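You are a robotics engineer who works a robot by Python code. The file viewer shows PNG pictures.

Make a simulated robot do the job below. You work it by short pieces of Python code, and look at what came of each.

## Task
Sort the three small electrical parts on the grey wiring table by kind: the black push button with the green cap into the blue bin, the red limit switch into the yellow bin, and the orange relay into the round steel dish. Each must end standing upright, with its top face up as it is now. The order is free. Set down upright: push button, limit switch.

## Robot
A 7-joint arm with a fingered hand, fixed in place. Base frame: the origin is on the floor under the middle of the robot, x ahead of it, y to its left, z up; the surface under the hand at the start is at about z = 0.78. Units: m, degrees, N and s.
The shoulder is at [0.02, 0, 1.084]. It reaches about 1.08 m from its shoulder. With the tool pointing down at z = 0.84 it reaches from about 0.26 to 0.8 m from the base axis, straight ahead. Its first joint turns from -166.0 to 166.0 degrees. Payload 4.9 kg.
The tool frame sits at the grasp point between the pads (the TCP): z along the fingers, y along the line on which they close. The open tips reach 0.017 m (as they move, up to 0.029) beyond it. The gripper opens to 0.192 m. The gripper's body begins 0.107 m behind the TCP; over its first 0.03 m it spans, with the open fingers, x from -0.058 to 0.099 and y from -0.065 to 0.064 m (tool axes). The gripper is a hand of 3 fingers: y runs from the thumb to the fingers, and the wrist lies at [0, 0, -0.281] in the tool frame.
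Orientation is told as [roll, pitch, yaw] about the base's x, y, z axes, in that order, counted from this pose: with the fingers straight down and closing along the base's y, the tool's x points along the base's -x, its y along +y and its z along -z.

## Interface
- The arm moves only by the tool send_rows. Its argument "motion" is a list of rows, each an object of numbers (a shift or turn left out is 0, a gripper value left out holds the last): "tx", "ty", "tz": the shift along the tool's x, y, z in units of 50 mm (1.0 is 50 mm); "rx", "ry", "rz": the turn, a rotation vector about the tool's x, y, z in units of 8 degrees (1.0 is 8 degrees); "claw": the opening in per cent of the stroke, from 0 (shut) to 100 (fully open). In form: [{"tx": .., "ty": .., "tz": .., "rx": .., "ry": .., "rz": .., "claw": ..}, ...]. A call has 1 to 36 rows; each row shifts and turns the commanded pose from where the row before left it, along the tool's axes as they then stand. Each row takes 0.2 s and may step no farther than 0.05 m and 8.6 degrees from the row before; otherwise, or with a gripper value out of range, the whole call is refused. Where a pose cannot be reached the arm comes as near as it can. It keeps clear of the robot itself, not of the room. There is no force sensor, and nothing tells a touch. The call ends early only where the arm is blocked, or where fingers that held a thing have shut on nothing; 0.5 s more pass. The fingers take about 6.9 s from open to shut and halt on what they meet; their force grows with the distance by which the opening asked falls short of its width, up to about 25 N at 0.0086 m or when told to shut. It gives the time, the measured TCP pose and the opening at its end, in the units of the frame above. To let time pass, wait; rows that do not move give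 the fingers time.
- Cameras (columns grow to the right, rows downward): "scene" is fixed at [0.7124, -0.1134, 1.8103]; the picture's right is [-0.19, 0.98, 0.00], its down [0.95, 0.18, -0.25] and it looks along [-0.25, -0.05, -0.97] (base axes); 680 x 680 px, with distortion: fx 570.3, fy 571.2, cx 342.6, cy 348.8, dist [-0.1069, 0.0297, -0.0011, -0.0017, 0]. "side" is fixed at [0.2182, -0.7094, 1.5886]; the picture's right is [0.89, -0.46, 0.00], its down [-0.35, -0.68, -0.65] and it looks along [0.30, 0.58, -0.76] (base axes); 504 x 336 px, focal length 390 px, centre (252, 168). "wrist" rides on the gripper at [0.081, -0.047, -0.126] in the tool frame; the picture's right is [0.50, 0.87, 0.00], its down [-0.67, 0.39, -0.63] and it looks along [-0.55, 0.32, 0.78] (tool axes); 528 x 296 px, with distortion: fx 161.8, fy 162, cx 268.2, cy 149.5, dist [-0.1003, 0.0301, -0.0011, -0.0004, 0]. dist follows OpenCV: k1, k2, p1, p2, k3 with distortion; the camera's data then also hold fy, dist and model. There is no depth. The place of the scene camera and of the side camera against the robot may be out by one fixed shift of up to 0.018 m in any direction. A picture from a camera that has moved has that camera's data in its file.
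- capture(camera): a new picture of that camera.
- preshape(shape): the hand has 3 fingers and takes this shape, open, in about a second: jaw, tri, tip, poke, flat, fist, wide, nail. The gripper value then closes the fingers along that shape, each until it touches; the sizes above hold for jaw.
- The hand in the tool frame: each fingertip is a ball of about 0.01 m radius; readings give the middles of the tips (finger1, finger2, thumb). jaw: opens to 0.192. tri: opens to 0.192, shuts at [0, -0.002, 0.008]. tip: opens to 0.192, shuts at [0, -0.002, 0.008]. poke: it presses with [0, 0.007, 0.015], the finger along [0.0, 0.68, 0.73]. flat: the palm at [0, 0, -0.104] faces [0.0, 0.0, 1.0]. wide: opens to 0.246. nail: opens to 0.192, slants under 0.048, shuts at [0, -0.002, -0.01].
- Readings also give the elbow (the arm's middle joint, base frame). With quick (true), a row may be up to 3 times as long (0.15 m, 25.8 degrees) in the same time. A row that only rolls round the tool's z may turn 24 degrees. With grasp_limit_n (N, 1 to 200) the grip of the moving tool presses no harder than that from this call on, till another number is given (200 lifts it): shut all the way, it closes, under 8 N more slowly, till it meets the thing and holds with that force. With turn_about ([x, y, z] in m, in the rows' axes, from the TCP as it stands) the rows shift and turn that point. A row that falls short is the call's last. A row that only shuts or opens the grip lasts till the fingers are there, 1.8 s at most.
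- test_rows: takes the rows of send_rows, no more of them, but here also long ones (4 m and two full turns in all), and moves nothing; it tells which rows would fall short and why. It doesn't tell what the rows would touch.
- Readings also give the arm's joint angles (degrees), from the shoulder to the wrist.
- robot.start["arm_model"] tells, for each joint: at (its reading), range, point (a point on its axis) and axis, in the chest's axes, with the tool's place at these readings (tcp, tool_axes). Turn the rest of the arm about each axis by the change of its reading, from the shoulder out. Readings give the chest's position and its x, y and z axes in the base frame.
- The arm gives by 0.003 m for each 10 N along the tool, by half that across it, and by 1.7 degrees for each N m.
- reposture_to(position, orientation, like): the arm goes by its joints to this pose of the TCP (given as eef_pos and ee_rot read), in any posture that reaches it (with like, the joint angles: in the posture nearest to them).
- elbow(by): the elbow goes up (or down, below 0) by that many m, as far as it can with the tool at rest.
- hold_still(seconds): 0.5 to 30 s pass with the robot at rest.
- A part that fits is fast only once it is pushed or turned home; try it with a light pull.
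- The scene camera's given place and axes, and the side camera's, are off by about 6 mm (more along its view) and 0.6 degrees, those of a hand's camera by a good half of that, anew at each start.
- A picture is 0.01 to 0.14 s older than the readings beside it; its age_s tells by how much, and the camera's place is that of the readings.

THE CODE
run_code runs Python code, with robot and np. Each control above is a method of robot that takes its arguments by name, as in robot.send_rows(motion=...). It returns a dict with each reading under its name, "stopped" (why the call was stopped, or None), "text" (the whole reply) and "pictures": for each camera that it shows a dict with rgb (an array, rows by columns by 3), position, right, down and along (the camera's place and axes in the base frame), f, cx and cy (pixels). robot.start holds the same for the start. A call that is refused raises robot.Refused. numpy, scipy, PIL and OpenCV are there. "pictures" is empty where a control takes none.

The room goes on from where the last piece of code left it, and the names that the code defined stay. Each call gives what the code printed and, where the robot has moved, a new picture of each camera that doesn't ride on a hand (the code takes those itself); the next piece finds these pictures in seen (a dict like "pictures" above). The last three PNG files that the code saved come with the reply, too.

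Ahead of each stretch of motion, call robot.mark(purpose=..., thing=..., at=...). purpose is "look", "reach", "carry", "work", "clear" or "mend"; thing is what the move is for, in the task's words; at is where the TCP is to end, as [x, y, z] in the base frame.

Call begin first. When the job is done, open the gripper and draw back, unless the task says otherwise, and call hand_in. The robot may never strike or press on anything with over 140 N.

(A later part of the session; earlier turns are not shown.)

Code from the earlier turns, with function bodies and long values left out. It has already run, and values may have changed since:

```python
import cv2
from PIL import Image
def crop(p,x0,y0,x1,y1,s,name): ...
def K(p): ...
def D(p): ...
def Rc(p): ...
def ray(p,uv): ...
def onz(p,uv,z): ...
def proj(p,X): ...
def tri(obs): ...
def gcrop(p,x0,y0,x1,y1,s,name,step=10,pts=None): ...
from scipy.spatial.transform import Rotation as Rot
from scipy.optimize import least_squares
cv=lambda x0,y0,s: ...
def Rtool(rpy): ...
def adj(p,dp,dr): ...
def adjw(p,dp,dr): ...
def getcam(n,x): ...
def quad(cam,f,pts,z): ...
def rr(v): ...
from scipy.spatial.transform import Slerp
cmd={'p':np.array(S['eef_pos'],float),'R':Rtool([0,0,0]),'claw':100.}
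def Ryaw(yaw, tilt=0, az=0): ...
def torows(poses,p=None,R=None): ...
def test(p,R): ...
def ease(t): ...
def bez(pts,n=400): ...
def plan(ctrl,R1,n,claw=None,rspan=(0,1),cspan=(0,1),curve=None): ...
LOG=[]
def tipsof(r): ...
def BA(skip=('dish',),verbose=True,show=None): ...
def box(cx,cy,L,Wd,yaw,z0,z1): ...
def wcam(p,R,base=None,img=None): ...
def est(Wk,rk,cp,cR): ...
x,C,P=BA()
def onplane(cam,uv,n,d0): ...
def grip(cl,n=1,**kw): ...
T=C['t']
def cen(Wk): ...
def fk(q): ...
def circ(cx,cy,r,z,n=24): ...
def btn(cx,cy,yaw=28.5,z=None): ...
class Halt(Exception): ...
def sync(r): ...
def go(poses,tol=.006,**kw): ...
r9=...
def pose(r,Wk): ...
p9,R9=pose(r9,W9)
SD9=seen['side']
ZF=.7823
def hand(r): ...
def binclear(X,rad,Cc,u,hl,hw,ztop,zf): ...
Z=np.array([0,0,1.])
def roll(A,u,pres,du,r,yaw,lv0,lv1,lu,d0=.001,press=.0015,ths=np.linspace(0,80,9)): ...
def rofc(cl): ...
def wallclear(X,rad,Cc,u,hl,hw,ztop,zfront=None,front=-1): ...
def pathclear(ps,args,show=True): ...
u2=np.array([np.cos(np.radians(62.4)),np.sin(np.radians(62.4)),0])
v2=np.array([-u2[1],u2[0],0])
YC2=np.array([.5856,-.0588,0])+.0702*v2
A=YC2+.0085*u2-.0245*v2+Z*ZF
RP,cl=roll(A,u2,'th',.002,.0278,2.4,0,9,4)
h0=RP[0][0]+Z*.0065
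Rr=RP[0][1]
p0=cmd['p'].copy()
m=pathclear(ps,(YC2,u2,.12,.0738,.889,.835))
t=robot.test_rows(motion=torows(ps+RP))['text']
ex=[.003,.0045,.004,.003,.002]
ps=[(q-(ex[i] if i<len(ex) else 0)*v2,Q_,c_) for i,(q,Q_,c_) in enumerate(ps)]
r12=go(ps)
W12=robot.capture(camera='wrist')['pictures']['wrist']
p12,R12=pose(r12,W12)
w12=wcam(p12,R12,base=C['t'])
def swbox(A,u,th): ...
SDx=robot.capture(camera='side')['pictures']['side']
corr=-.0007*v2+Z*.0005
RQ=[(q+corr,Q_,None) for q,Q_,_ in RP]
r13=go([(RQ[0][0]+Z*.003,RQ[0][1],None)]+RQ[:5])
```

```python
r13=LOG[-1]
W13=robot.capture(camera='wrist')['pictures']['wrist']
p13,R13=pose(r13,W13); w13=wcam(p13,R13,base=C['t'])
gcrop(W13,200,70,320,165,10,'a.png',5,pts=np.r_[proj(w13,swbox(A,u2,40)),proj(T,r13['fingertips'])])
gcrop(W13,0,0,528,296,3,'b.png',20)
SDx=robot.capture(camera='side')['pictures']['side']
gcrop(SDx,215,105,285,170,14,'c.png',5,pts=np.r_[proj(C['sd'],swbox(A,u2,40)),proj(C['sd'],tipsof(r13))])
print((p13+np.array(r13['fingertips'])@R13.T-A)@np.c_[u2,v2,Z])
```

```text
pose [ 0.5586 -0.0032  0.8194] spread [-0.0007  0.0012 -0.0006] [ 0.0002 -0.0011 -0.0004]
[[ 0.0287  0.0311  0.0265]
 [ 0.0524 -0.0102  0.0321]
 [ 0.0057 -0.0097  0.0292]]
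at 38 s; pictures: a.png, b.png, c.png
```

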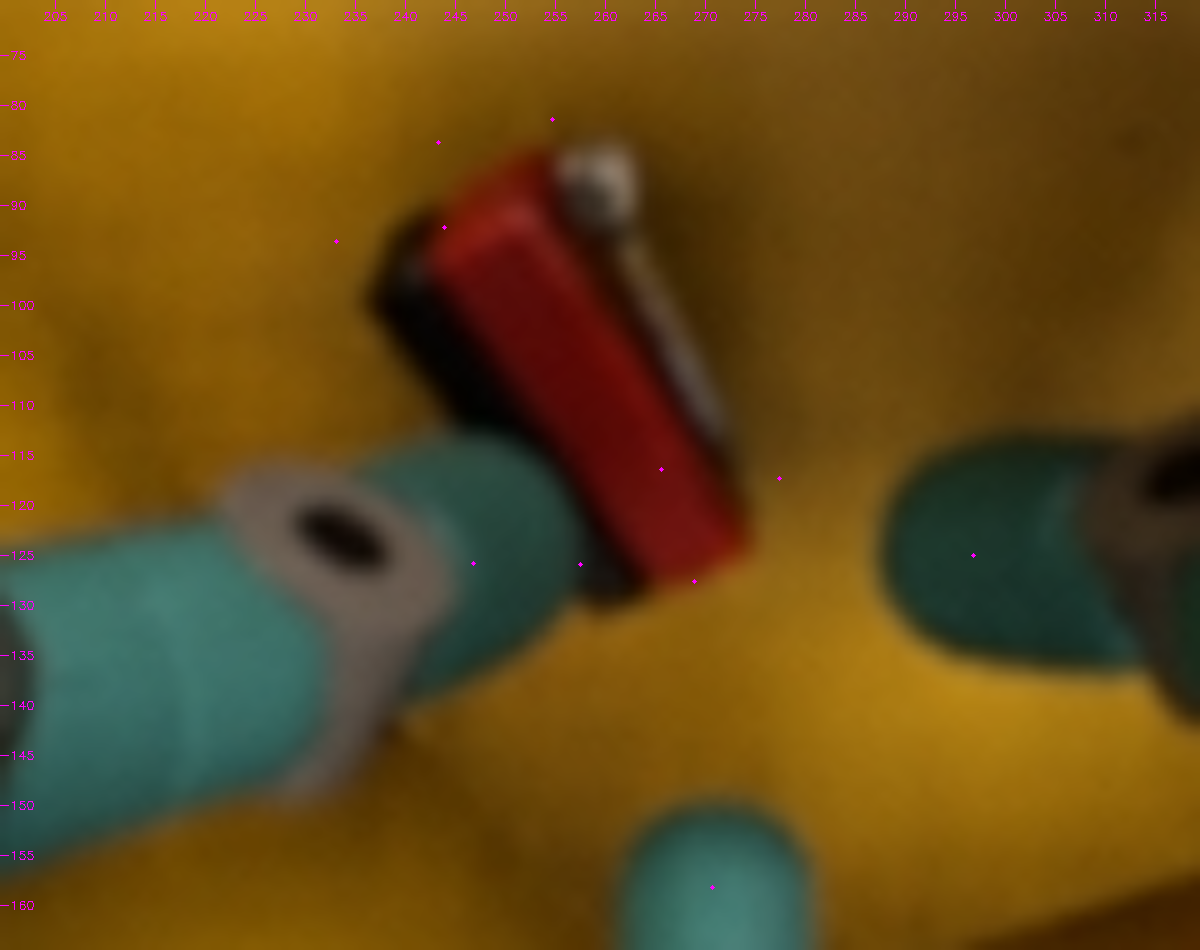

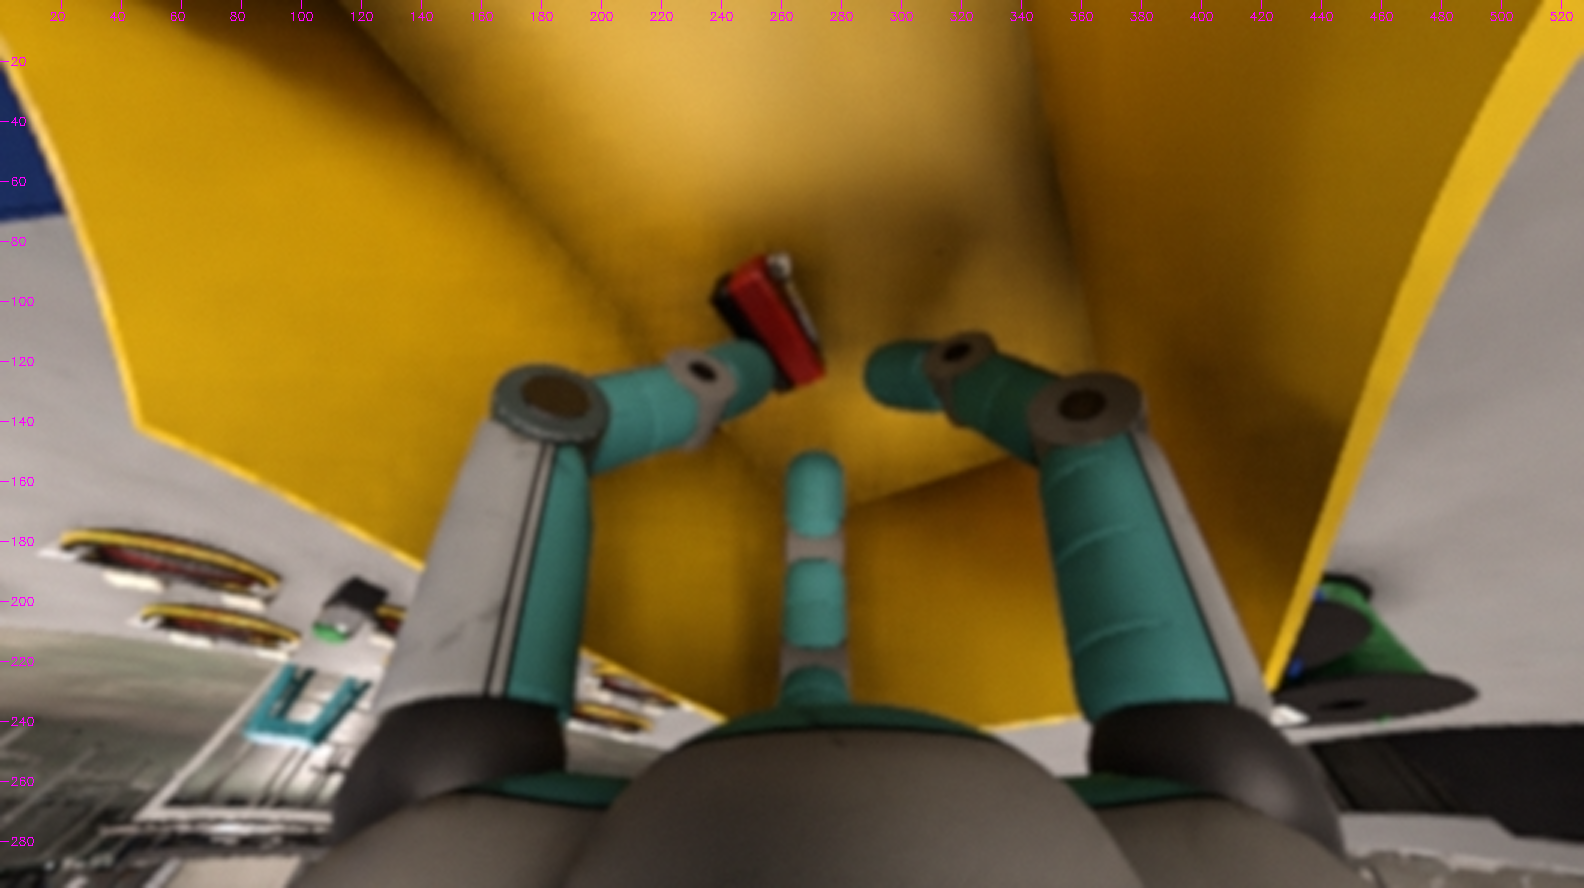

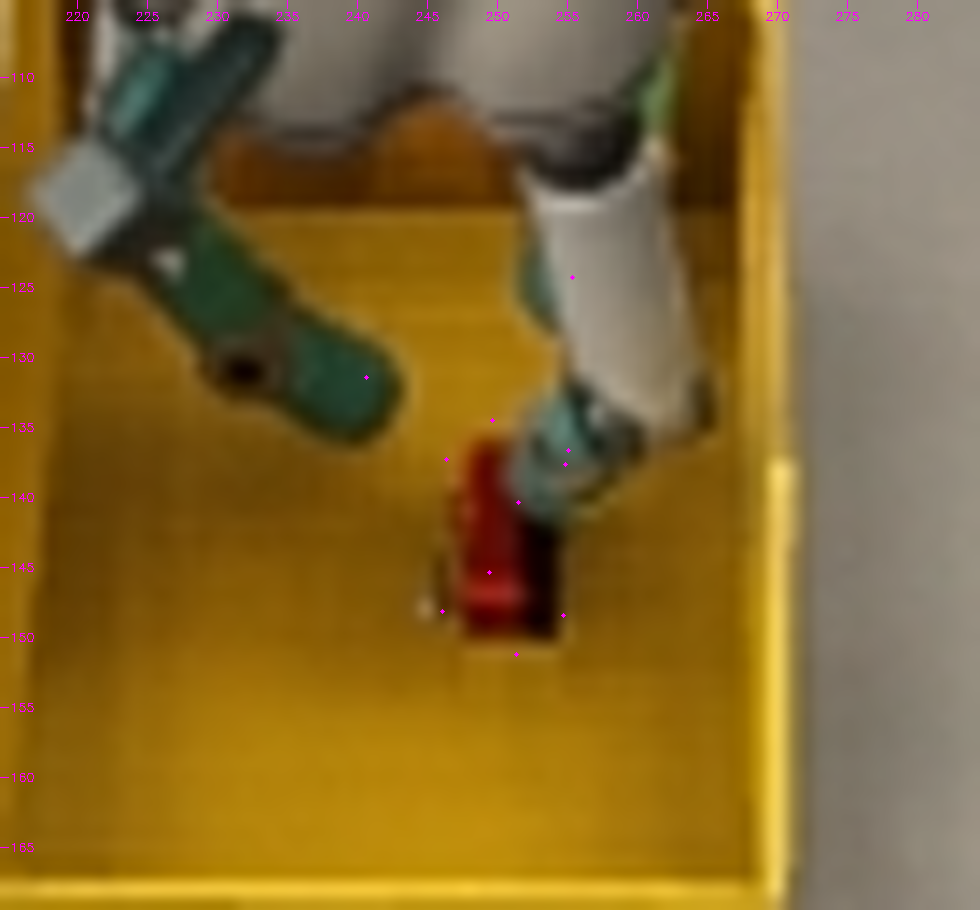

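```python
SD13=SDx; SC13=seen['scene']
MOD=np.array([[-.021,0,.0147],[.021,0,.0147],[.021,.019,.0147],[-.021,.019,0],[-.021,0,0],[-.0175,.0225,.0075]])
def fitsw(obs):
    B=np.c_[u2,v2,Z]
    def X(x): return A+(Rot.from_rotvec(x[3:]).apply(MOD)+x[:3])@B.T
    def res(x): return np.concatenate([(proj(cam,X(x)[i])[0]-uv)*wt for cam,i,uv,wt in obs])
    s=least_squares(res,np.zeros(6),x_scale=[.001]*3+[.05]*3);print(np.round(s.x[:3]*1000,1),np.round(np.degrees(s.x[3:]),1),np.round(s.fun,1));return s.x
fitsw([(w12,i,uv,1) for i,uv in enumerate([(231.8,100.3),(256,131.5),(270.8,124.2),(248,85.3),(234,94),(254.3,88.5)])]+[(C['sd'],4,(251.3,150.8),2),(C['sd'],3,(244.5,150.8),2),(C['sd'],2,(244.8,136.6),2),(C['sd'],5,(242.1,148.8),2)])
fitsw([(w13,i,uv,1) for i,uv in enumerate([(236,99.3),(259.8,131),(274.8,124.2),(254,83.7),(239.5,92),(259.3,88.3)])]+[(C['sd'],4,(254.3,150.3),2),(C['sd'],3,(247.4,150.3),2),(C['sd'],2,(248,135.8),2),(C['sd'],5,(245,147.9),2)])
gcrop(SD13,232,125,272,157,26,'a.png',5)
gcrop(SC13,370,320,520,480,7,'b.png',10)
gcrop(SD9,345,110,395,145,22,'c.png',5,pts=proj(C['sd'],p9+np.array(r9['fingertips'])@R9.T))
for wk,uvs in((w12,[(99,11),(38.5,152.5),(424,75)]),(w13,[(45.5,141.5)])): print([np.round((onz(wk,uv,z)-YC2)@np.c_[u2,v2],4) for uv,z in zip(uvs,(ZF,.889,.889) if len(uvs)>1 else (.889,))])
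print(onz(w12,(95,227),.8165),onz(w13,(110,210.5),.8165))
```

```text
[ 0.2 -0.6  1.2] [-3.1  0.7 -1. ] [ 0.1 -0.  -0.1  0.5  0.7 -0.3  1.4 -1.3 -0.8 -0.1  0.3 -0.4  0.3 -0.
  0.3  0.2  0.2 -0.1  2.4 -1.3]
[ 4.4 -9.   0.1] [-0.6 -0.  -1.1] [ 0.2 -0.5 -0.2 -0.2  0.7 -0.2  1.1 -0.9 -0.6 -0.2  0.3 -0.8  0.4 -0.5
  0.6 -0.7  0.2 -0.5  2.8 -1.4]
[array([-0.1149, -0.0711]), array([-0.0637, -0.0705]), array([-0.017 ,  0.0704])]
[array([-0.0632, -0.0727])]
[ 0.9041 -0.1737  0.8165] [ 0.9093 -0.1732  0.8165]
at 38 s; pictures: a.png, b.png, c.png
```

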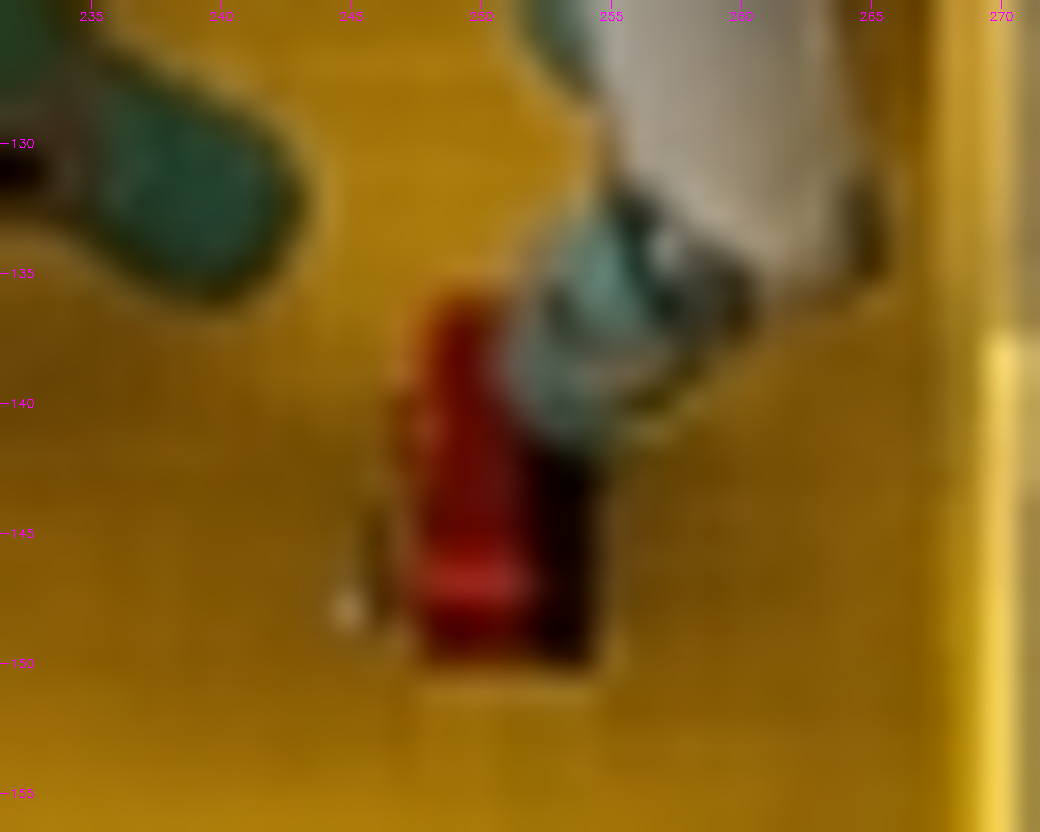

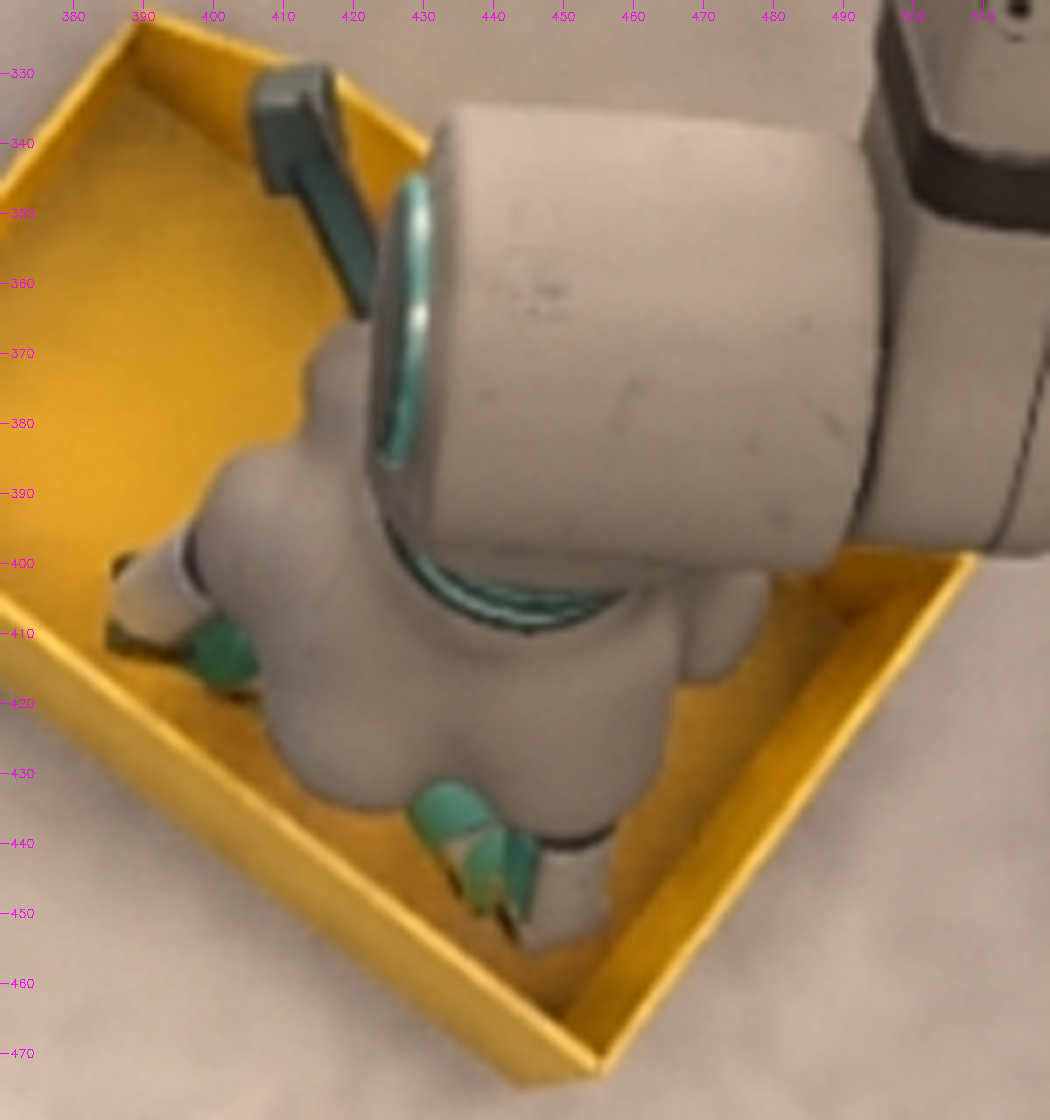

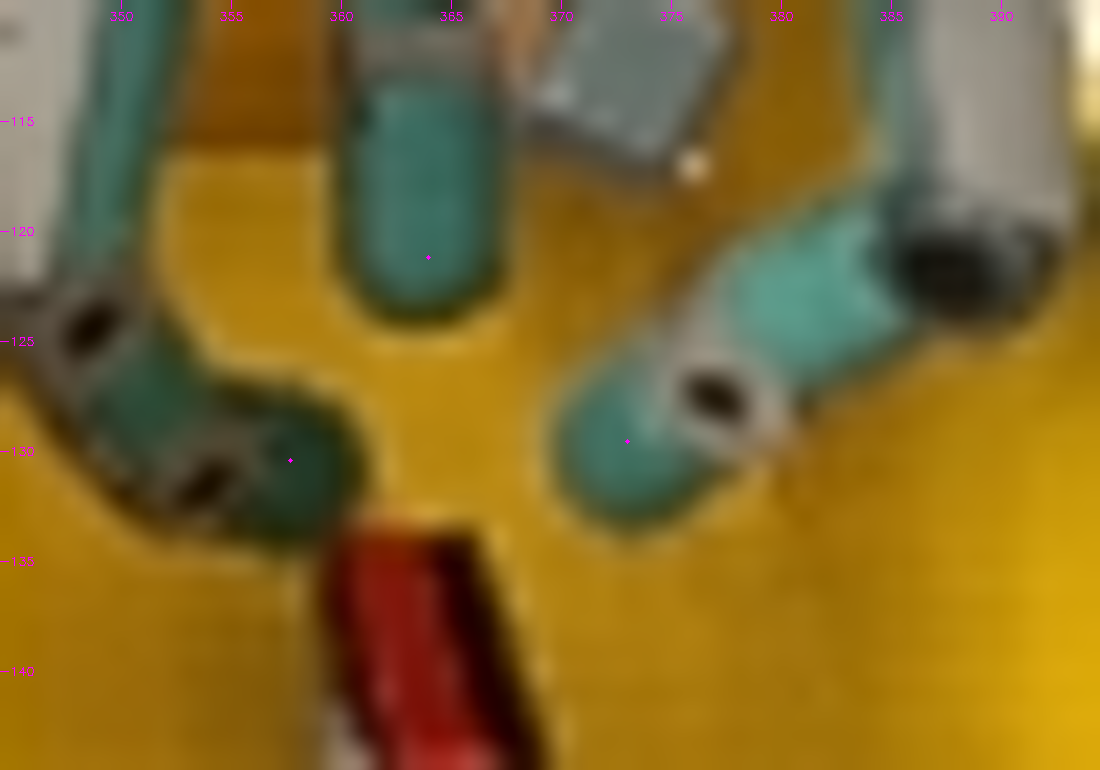

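```python
print(robot.test_rows(motion=[{'tx':0.0}])['text'])
print(cmd['p']+np.array(r13['fingertips'])@cmd['R'].T); print(tipsof(r13))
print(r13['text'])
r14=robot.hold_still(seconds=0.5);print(r14['text'])
W14=robot.capture(camera='wrist')['pictures']['wrist'];print(W13['position'],W14['position'])
im=np.hstack([cv2.resize(k['rgb'][75:175,150:290],None,fx=4,fy=4,interpolation=cv2.INTER_CUBIC) for k in(W12,W13,W14)])
Image.fromarray(np.clip(im.astype(float)*1.5,0,255).astype(np.uint8)).save('a.png')
```

```text
every row is in reach
fingertips at the last pose, as now bent (base frame): [[0.533, 0.008, 0.804], [0.581, 0.01, 0.809], [0.558, -0.032, 0.806]]
[[ 0.5325  0.0078  0.8031]
 [ 0.5801  0.0097  0.8087]
 [ 0.558  -0.0314  0.8056]]
[[ 0.5353  0.0097  0.8098]
 [ 0.5829  0.0116  0.8154]
 [ 0.5608 -0.0295  0.8125]]
time_s: 38.3
eef_pos: [0.5591, -0.0032, 0.8204]
ee_rot: [1.0, -5.8, 2.3]
opening: 0.0351
shape: jaw
fingertips: [[0.0242, 0.0137, 0.0084], [-0.0237, 0.0137, 0.0077], [0.0002, -0.0265, 0.0075]]
joint angles: [-6.5, 22.6, 7.9, 107.6, 1.0, 35.9, -86.6]
elbow: [0.2143, 0.0223, 1.3853]
joints allow a turn about the tool's z of: [260.0, -80.0]
chest position: [-0.0004, -0.0003, 1.0848]
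chest axes: [[1.0, 0.0004, 0.0001], [-0.0004, 1.0, -0.0001], [-0.0001, 0.0001, 1.0]]
time_s: 38.9
eef_pos: [0.5596, -0.0028, 0.8202]
ee_rot: [1.1, -6.0, 2.3]
opening: 0.0367
shape: jaw
fingertips: [[0.0242, 0.0137, 0.0084], [-0.0237, 0.0137, 0.0077], [-0.0002, -0.028, 0.0071]]
joint angles: [-6.6, 22.6, 7.9, 107.6, 1.0, 35.8, -86.6]
elbow: [0.2154, 0.0222, 1.384]
chest position: [-0.0003, -0.0003, 1.0848]
chest axes: [[1.0, 0.0004, 0.0001], [-0.0004, 1.0, -0.0001], [-0.0001, 0.0001, 1.0]]
[ 0.4666 -0.0546  0.9346] [ 0.4669 -0.0545  0.9342]
at 39 s; pictures: scene, side, a.png
```

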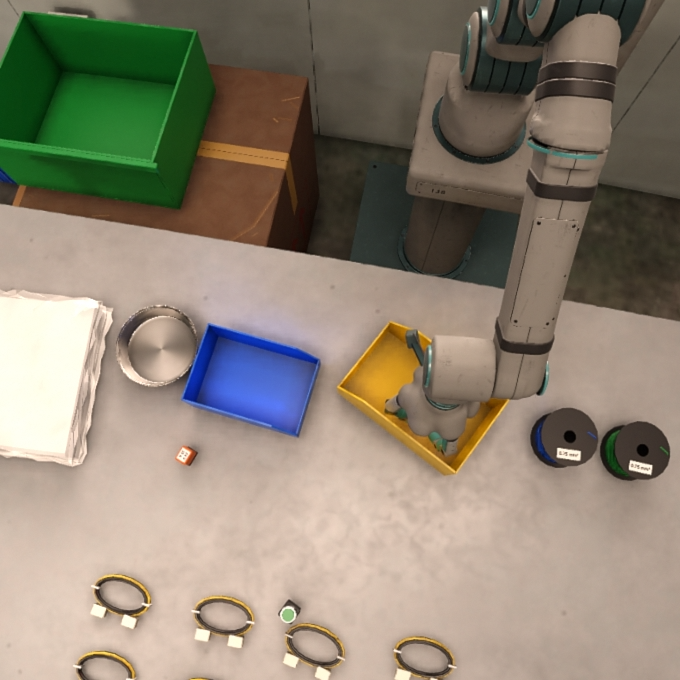

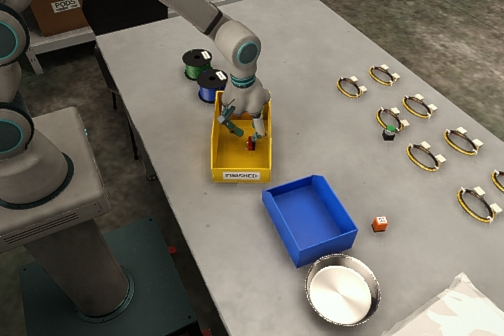

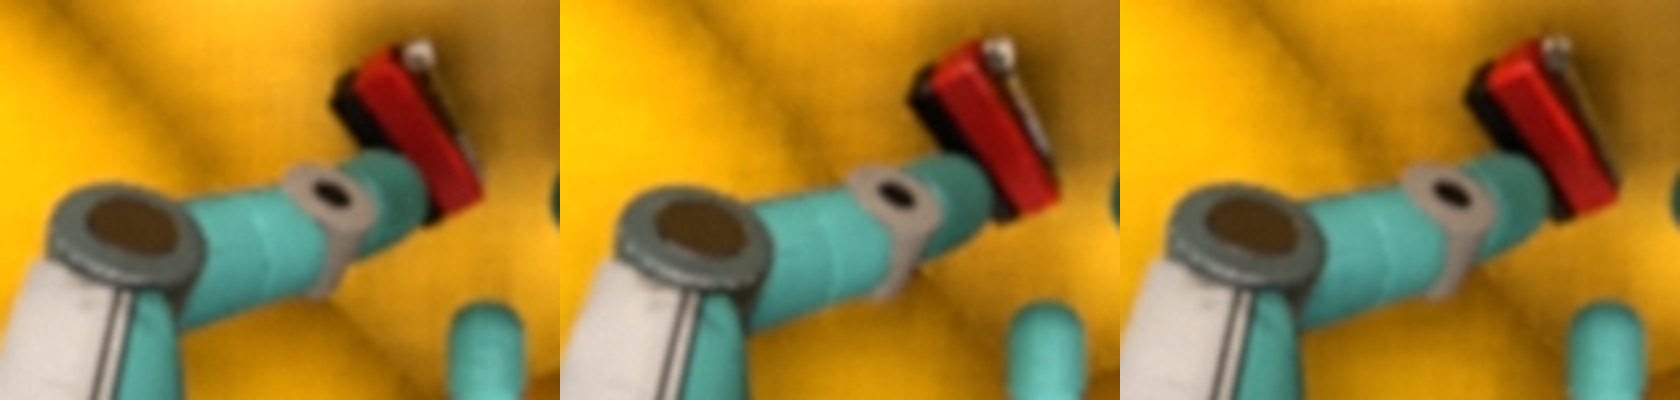

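```python
def run(ps,**kw):
    # resumes once after the empty-hand false alarm, from the measured pose
    try: return go(ps,**kw)
    except Halt as e:
        if 'held thing left' not in str(e): raise
        k=int(str(e).split('row ')[1].split(':')[0])
        d=[np.linalg.norm(q-cmd['p']) for q,_,_ in ps[:k]]; i=int(np.argmin(d))
        if d[i]>.02: raise
        return go(ps[min(i+1,len(ps)-1):],**kw)
Rw=Ryaw(2.4); p0=cmd['p'].copy(); Ra=cmd['R'].copy()
pw=YC2+.011*u2-.0595*v2
sl=Slerp([0,1],Rot.from_matrix([Ra,Rw]))
zs=[.819,.829,.844,.862,.880,.896,.909,.919,.926,.930,.932,.933,.933,.932,.930,.927,.923,.917,.909,.898,.884,.868,.853,.840,.832,.829]
ps=[]
for i,z in enumerate(zs):
    f=float(ease((i-4)/12)); q=p0*(1-f)+pw*f; q[2]=z
    ps.append((q,sl(float(ease((i-3)/10))).as_matrix(),19+37*float(np.clip((i-3)/12,0,1))))
m=pathclear(ps,(YC2,u2,.12,.0738,.889,.835));print(m)
t=robot.test_rows(motion=torows(ps))['text'];print(t)
assert t.startswith('every row') and m.min()>.004
robot.mark(purpose='mend',thing='red limit switch',at=ps[-1][0].tolist())
r15=run(ps)
W15=robot.capture(camera='wrist')['pictures']['wrist']
p15,R15=pose(r15,W15); w15=wcam(p15,R15,base=C['t'])
A2=A+.003*u2-.008*v2
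gcrop(W15,0,0,528,296,3,'b.png',20,pts=proj(w15,swbox(A2,u2,0)))
SDx=robot.capture(camera='side')['pictures']['side']
gcrop(SDx,215,105,305,170,12,'c.png',5,pts=np.r_[proj(C['sd'],swbox(A2,u2,0)),proj(C['sd'],tipsof(r15))])
```

```text
[ 0.5563 -0.0051  0.819 ] [11. 11. 20. 84. 16.]
[ 0.5563 -0.0051  0.829 ] [11. 11. 20. 86. 22.]
[ 0.5563 -0.0051  0.844 ] [11. 11. 20. 90. 33.]
[ 0.5563 -0.0051  0.862 ] [12. 12. 23. 98. 49.]
[ 0.5563 -0.0051  0.88  ] [ 17.  19.  31. 108.  67.]
[ 0.5568 -0.0058  0.896 ] [ 21.  29.  37. 117.  84.]
[ 0.558  -0.0077  0.909 ] [ 21.  38.  41. 122. 100.]
[ 0.56   -0.0108  0.919 ] [ 21.  45.  44. 125. 112.]
[ 0.5625 -0.0149  0.926 ] [ 23.  50.  47. 126. 121.]
[ 0.5655 -0.0196  0.93  ] [ 25.  54.  50. 124. 128.]
[ 0.5688 -0.0246  0.932 ] [ 25.  58.  52. 121. 132.]
[ 0.572  -0.0297  0.933 ] [ 26.  61.  53. 118. 134.]
[ 0.575  -0.0344  0.933 ] [ 26.  63.  54. 115. 135.]
[ 0.5776 -0.0384  0.932 ] [ 26.  65.  54. 111. 135.]
[ 0.5795 -0.0415  0.93  ] [ 26.  64.  53. 107. 133.]
[ 0.5808 -0.0434  0.927 ] [ 25.  62.  51. 103. 130.]
[ 0.5812 -0.0441  0.923 ] [ 22.  61.  49.  99. 126.]
[ 0.5812 -0.0441  0.917 ] [ 17.  59.  47.  95. 120.]
[ 0.5812 -0.0441  0.909 ] [ 11.  57.  45.  90. 112.]
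[ 0.5812 -0.0441  0.898 ] [  8.  54.  43.  83. 101.]
[ 0.5812 -0.0441  0.884 ] [ 8. 45. 40. 75. 87.]
[ 0.5812 -0.0441  0.868 ] [ 8. 36. 35. 69. 71.]
[ 0.5812 -0.0441  0.853 ] [ 8. 29. 31. 65. 56.]
[ 0.5812 -0.0441  0.84  ] [ 8. 27. 30. 62. 43.]
[ 0.5812 -0.0441  0.832 ] [ 8. 27. 30. 59. 35.]
[ 0.5812 -0.0441  0.829 ] [ 8. 27. 30. 58. 32.]
[0.0078 0.0113 0.0199 0.0576 0.0155]
every row is in reach
fingertips at the last pose, as now bent (base frame): [[0.557, -0.031, 0.822], [0.605, -0.029, 0.821], [0.583, -0.072, 0.822]]
time_s: 44.5
eef_pos: [0.5798, -0.0433, 0.829]
ee_rot: [0.1, 0.1, 2.4]
opening: 0.1066
shape: jaw
fingertips: [[0.0555, 0.0322, 0.0072], [-0.055, 0.0322, 0.0078], [0.0003, -0.0633, 0.0084]]
joint angles: [-2.4, 28.4, 7.1, 97.3, 0.2, 47.3, -90.1]
joints allow a turn about the tool's z of: [260.0, -80.0]
chest axes: [[1.0, 0.0004, -0.0001], [-0.0004, 1.0, 0.0], [0.0001, 0.0, 1.0]]
cmd [ 0.5812 -0.0441  0.829 ] [0.  0.  2.4] err [-0.0014  0.0008  0.    ]
pose [ 0.5804 -0.0432  0.8284] spread [ 0.      0.0009 -0.0008] [ 0.0006 -0.0008  0.0002]
at 44 s; pictures: scene, side, b.png, c.png
```

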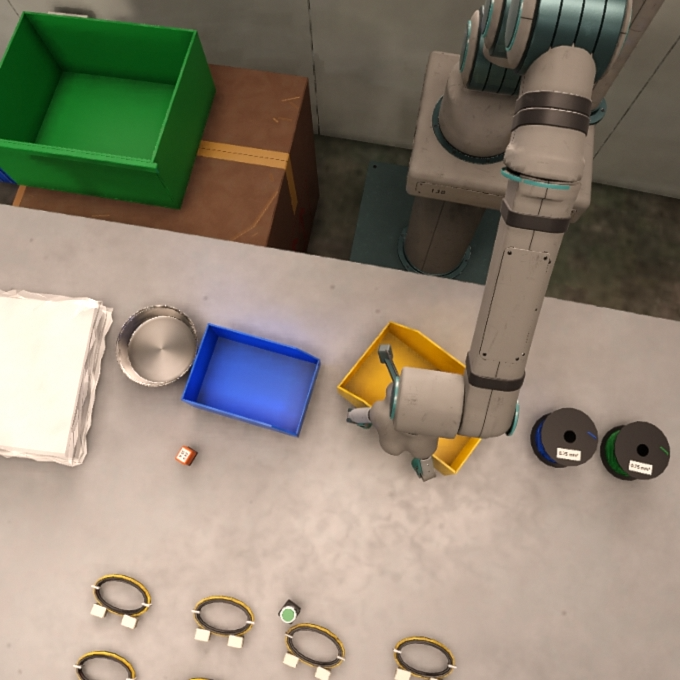

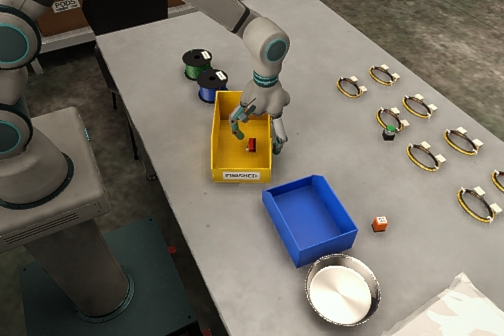

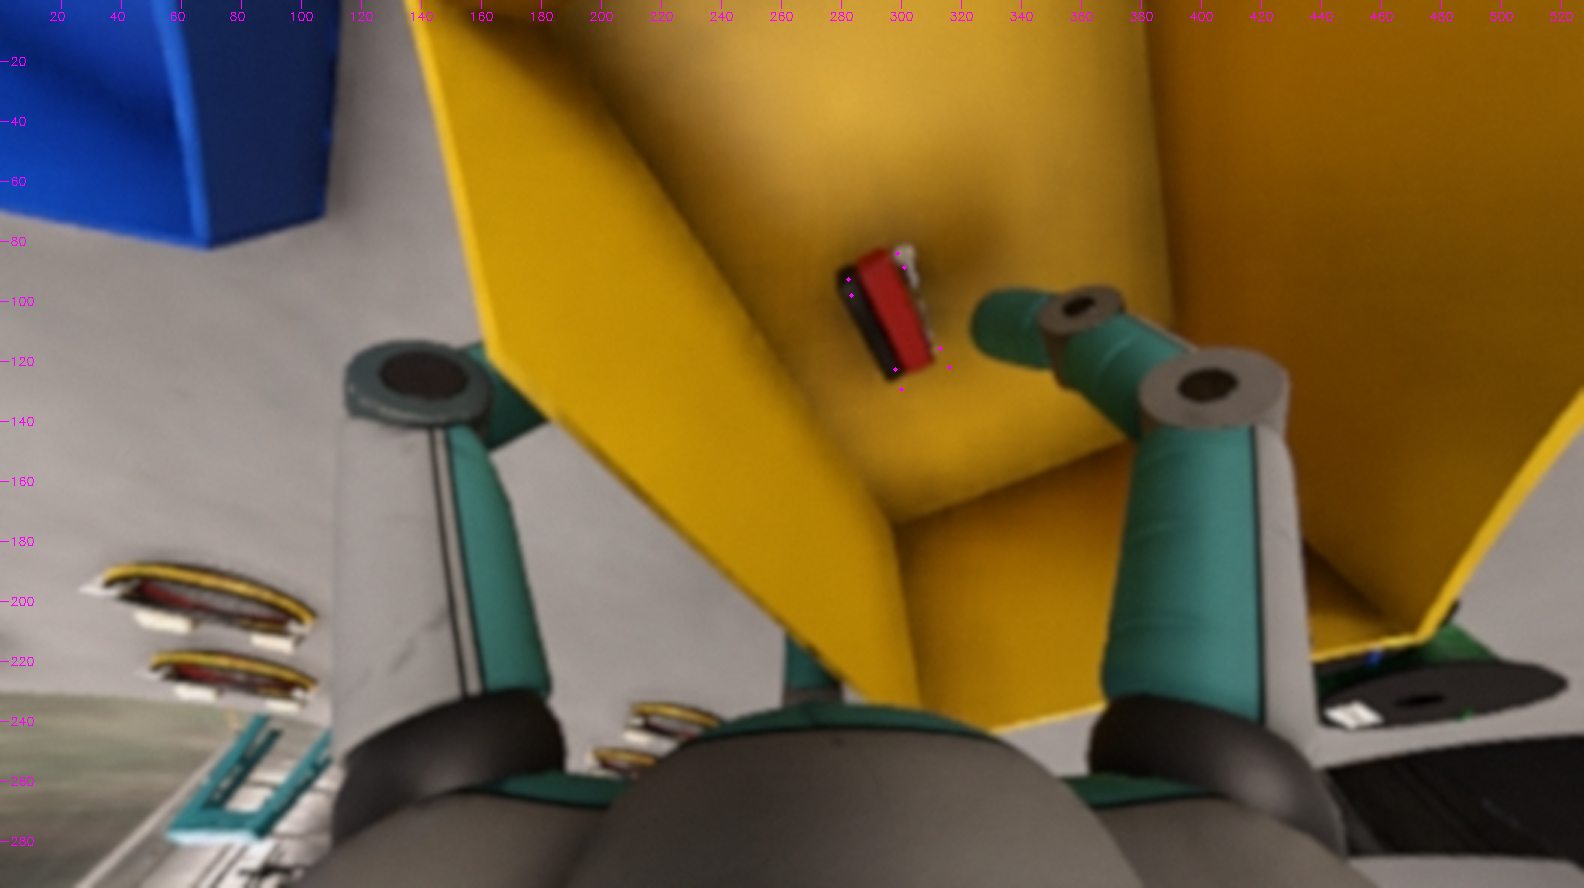

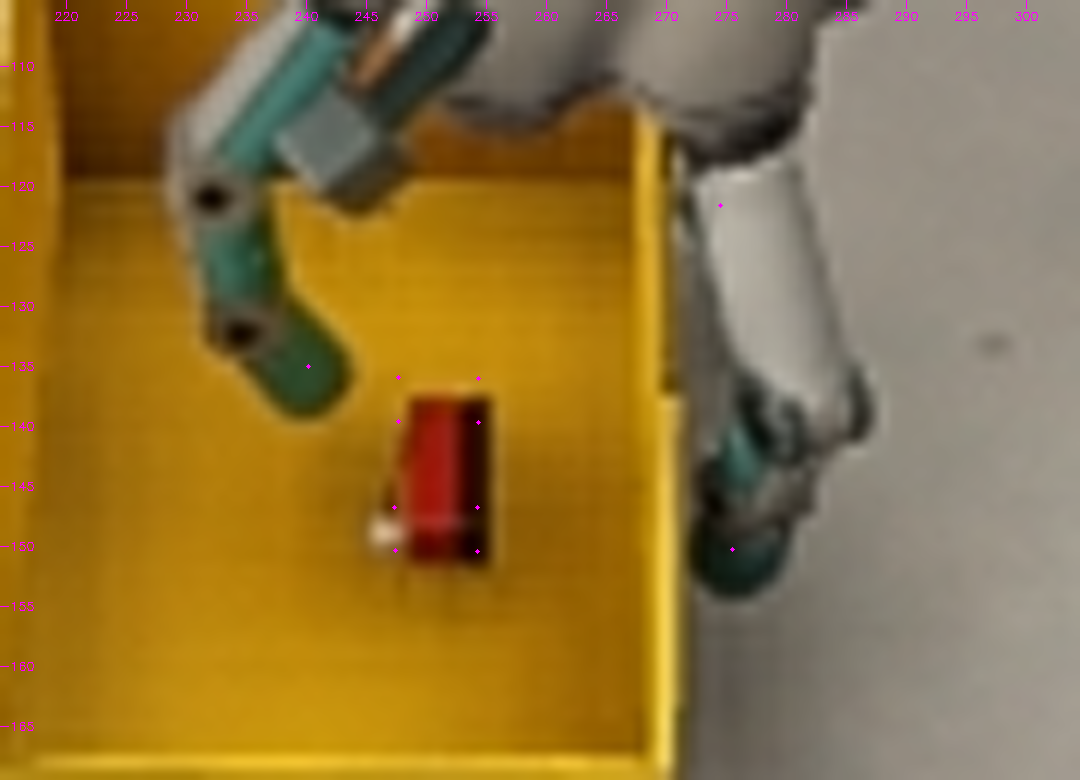

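```python
Q=np.array([onz(w15,uv,ZF+.0147) for uv in[(278.5,94),(296,127),(311.5,119.5)]]);print((Q-YC2)@np.c_[u2,v2])
Q2=np.array([onz(C['sd'],uv,ZF+.0147) for uv in[(255.2,148.2),(255.3,137.5),(248.6,137.4)]]);print((Q2-YC2)@np.c_[u2,v2])
print('wall',[(onz(w15,uv,ZF)-YC2)@v2 for uv in[(200,33),(233,83),(296.5,174)]])
uc=float(((Q[:2]-YC2)@u2).mean()); offv=p15-cmd['p']
def tcpfor(v,h,u=None): return YC2+(uc if u is None else u)*u2+(v-.064)*v2+Z*(ZF+h+.008)-offv
a1=tcpfor(.003,.0125); e=tcpfor(-.0415,.0125); print(uc,a1,e)
ps=plan([a1+Z*.004,a1-Z*.001,a1-Z*.001,a1-.006*v2,a1-.012*v2,e],Rw,14)
m=pathclear(ps,(YC2,u2,.12,.0738,.889,.835),show=False);print(m)
for q,_,_ in ps: print(np.round(((q+offv-YC2)@v2+.064)*1000,1),np.round((q[2]+offv[2]-ZF-.008)*1000,1),end=' | ')
assert m[:4].min()>.004
robot.mark(purpose='mend',thing='red limit switch',at=e.tolist())
r16=run(ps)
def look16(r,th=0,vA=-.0705):
    Wk=robot.capture(camera='wrist')['pictures']['wrist']
    p,R=pose(r,Wk); wk=wcam(p,R,base=C['t']); A3=YC2+uc*u2+vA*v2+Z*ZF
    print('f1',(p+R@np.array(r['fingertips'][0])-YC2-Z*ZF)@np.c_[u2,v2,Z])
    gcrop(Wk,275,65,385,155,11,'a.png',5,pts=proj(wk,swbox(A3,u2,th)))
    gcrop(Wk,0,0,528,296,3,'b.png',20)
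    SDx=robot.capture(camera='side')['pictures']['side']
    gcrop(SDx,235,115,295,170,16,'c.png',5,pts=np.r_[proj(C['sd'],swbox(A3,u2,th)),proj(C['sd'],tipsof(r))])
    return Wk,wk,p,R
W16,w16,p16,R16=look16(r16)
```

```text
[[-0.0154 -0.0347]
 [ 0.0273 -0.0352]
 [ 0.027  -0.0167]]
[[-0.0146 -0.0351]
 [ 0.0267 -0.0351]
 [ 0.0269 -0.0162]]
wall [np.float64(-0.07018639443240952), np.float64(-0.07151104587655095), np.float64(-0.07039275133732147)]
0.005969911488295036 [ 0.581  -0.0502  0.8034] [ 0.6204 -0.0708  0.8034]
[0.0078 0.0267 0.0297 0.0473 0.0059]
5.5 37.3 | 5.2 34.8 | 4.8 30.9 | 4.2 25.6 | 3.4 19.2 | 0.5 13.0 | -7.1 12.3 | -14.7 12.4 | -22.0 12.5 | -28.5 12.5 | -34.0 12.5 | -38.1 12.5 | -40.6 12.5 | -41.5 12.5 | time_s: 47.6
eef_pos: [0.6219, -0.0713, 0.8025]
ee_rot: [0.1, 0.0, 2.4]
opening: 0.1073
shape: jaw
fingertips: [[0.0559, 0.0322, 0.0085], [-0.055, 0.0322, 0.0078], [0.0003, -0.0633, 0.0084]]
joint angles: [0.4, 36.5, 6.6, 88.4, 0.2, 48.5, -92.8]
joints allow a turn about the tool's z of: [260.0, -80.0]
chest axes: [[1.0, 0.0004, -0.0001], [-0.0004, 1.0, 0.0], [0.0001, 0.0, 1.0]]
cmd [ 0.6204 -0.0708  0.8034] [0.  0.  2.4] err [ 0.0015 -0.0005 -0.0009]
pose [ 0.6213 -0.0717  0.8032] spread [-0.0006 -0.0005  0.0006] [-0.      0.0001  0.0001]
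f1 [ 0.0051 -0.0433  0.0125]
at 48 s; pictures: scene, side, a.png, b.png, c.png
```

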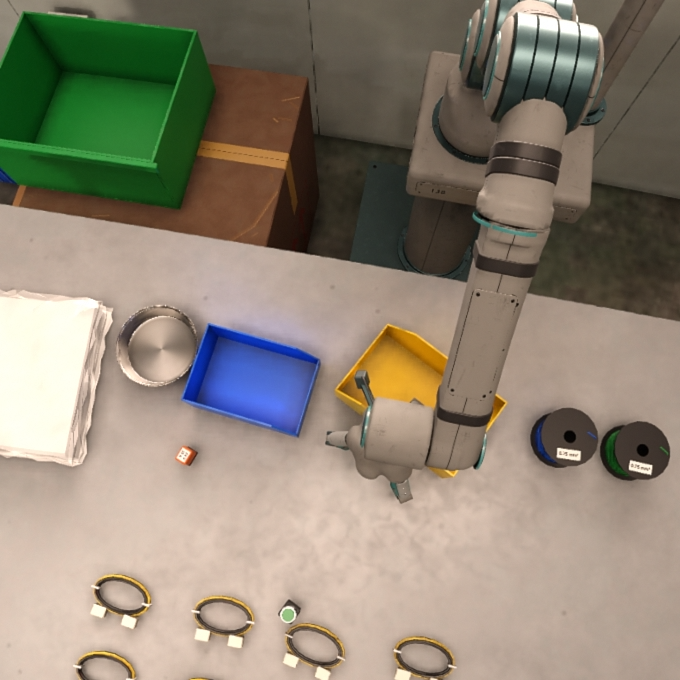

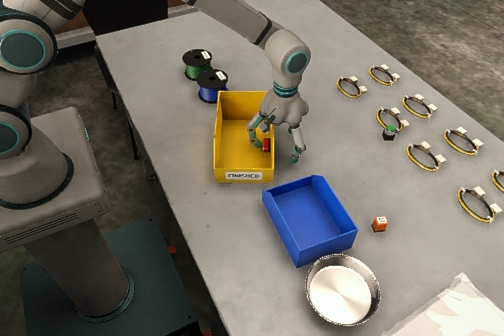

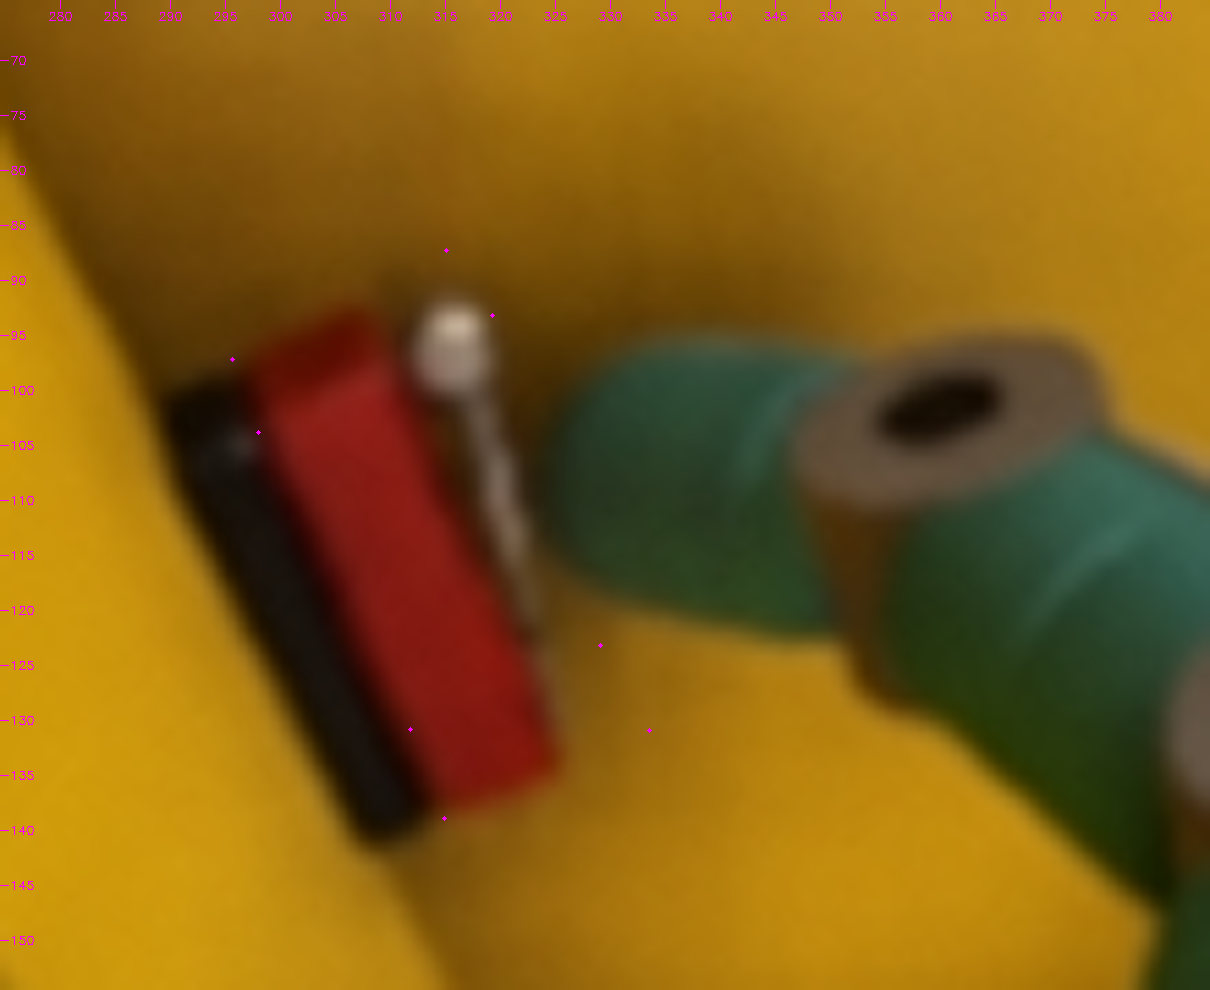

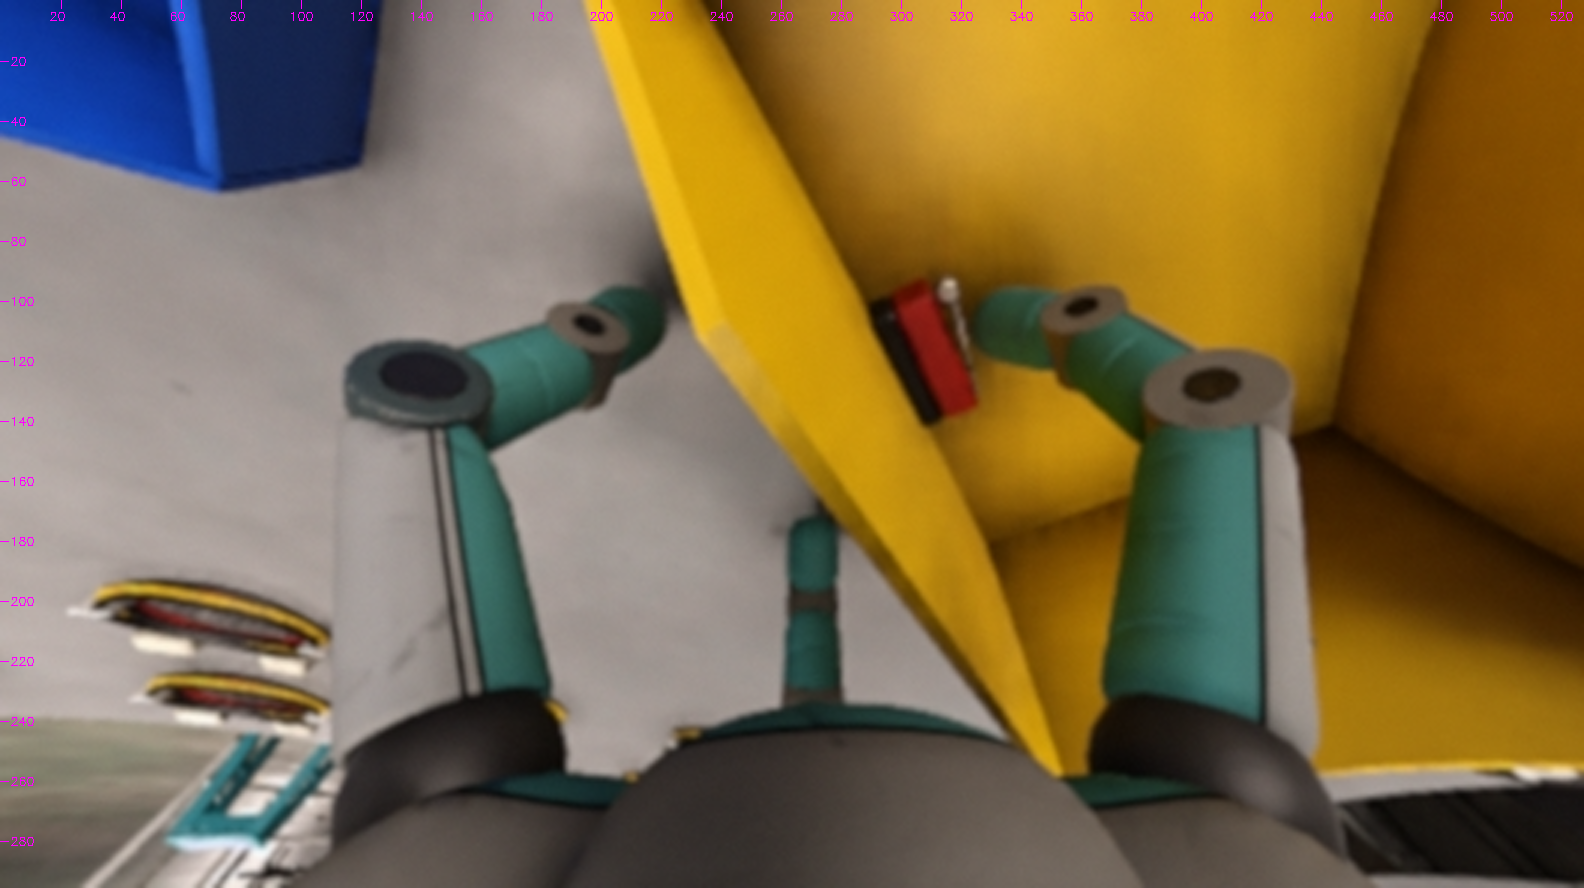

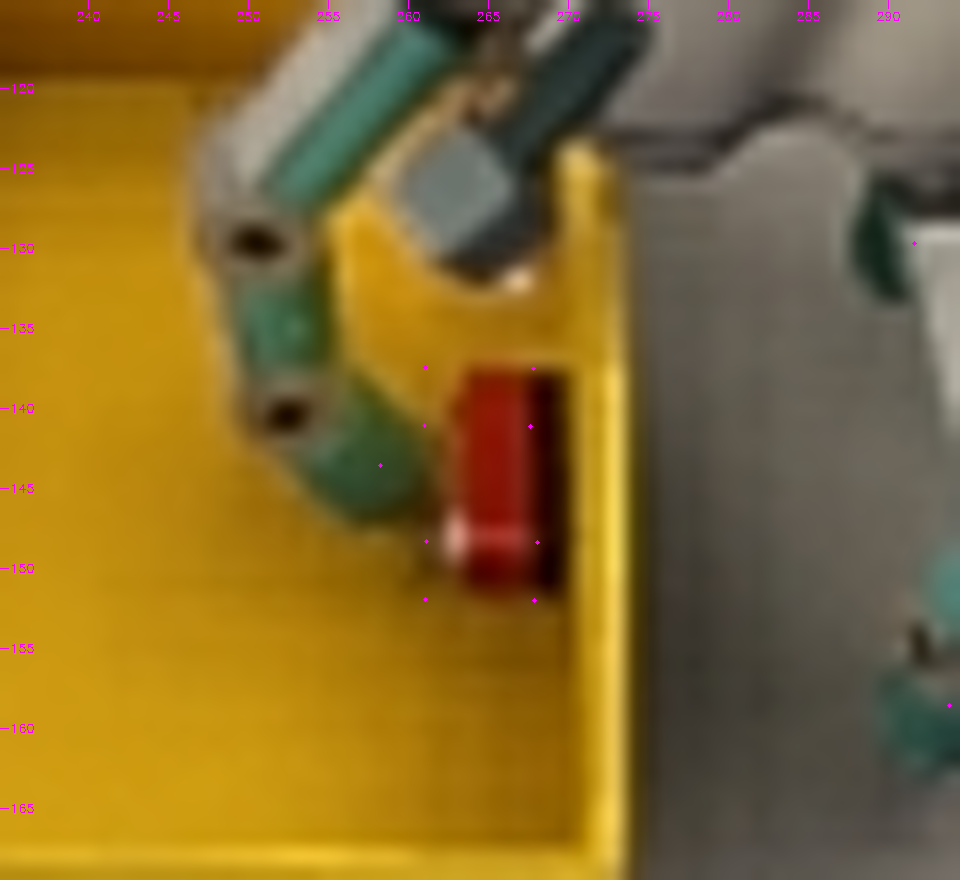

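```python
p0=cmd['p'].copy(); ps=[]
for th in np.linspace(0,90,14)[1:]:
    t=np.radians(th);b_=.0125-.0095*t
    if b_>=0: X=.0147*np.sin(t)+.0335*np.cos(t)-b_*np.sin(t); H=.0335*np.sin(t)+b_*np.cos(t)
    else: t0=.0125/.0095; X=.0147*np.sin(t)+.024*np.cos(t)+.0095*np.cos(t0); H=.024*np.sin(t)+.0095*np.sin(t0)
    ps.append((p0+(X-.0335-.0005-.007*th/90)*v2+Z*(H-.0125),Rw,None))
m=pathclear(ps,(YC2-.0065*v2,u2,.12,.0738,.889,.835),show=False);print(m)
assert m[:4].min()>-.001
robot.mark(purpose='mend',thing='red limit switch',at=ps[-1][0].tolist())
try: r17=run(ps)
except Halt as e_: print('HALT',e_); r17=LOG[-1]
W17,w17,p17,R17=look16(r17,90,-.0845+.0147)
```

```text
[0.0002 0.0675 0.0622 0.0737 0.0068]
time_s: 50.8
eef_pos: [0.6422, -0.0807, 0.8246]
ee_rot: [0.2, 0.2, 2.4]
opening: 0.1064
shape: jaw
fingertips: [[0.0541, 0.0318, 0.0075], [-0.055, 0.0322, 0.0078], [0.0003, -0.0633, 0.0084]]
joint angles: [1.4, 38.4, 4.9, 83.9, 0.4, 53.0, -93.9]
joints allow a turn about the tool's z of: [260.0, -80.0]
chest axes: [[1.0, 0.0004, -0.0001], [-0.0004, 1.0, 0.0], [0.0001, 0.0, 1.0]]
cmd [ 0.6416 -0.0819  0.8241] [0.  0.  2.4] err [0.0006 0.0012 0.0005]
pose [ 0.642  -0.0809  0.8247] spread [ 0.0002  0.0006 -0.0005] [-0.0003 -0.0009  0.0006]
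f1 [ 0.0071 -0.0677  0.0352]
at 51 s; pictures: scene, side, a.png, b.png, c.png
```

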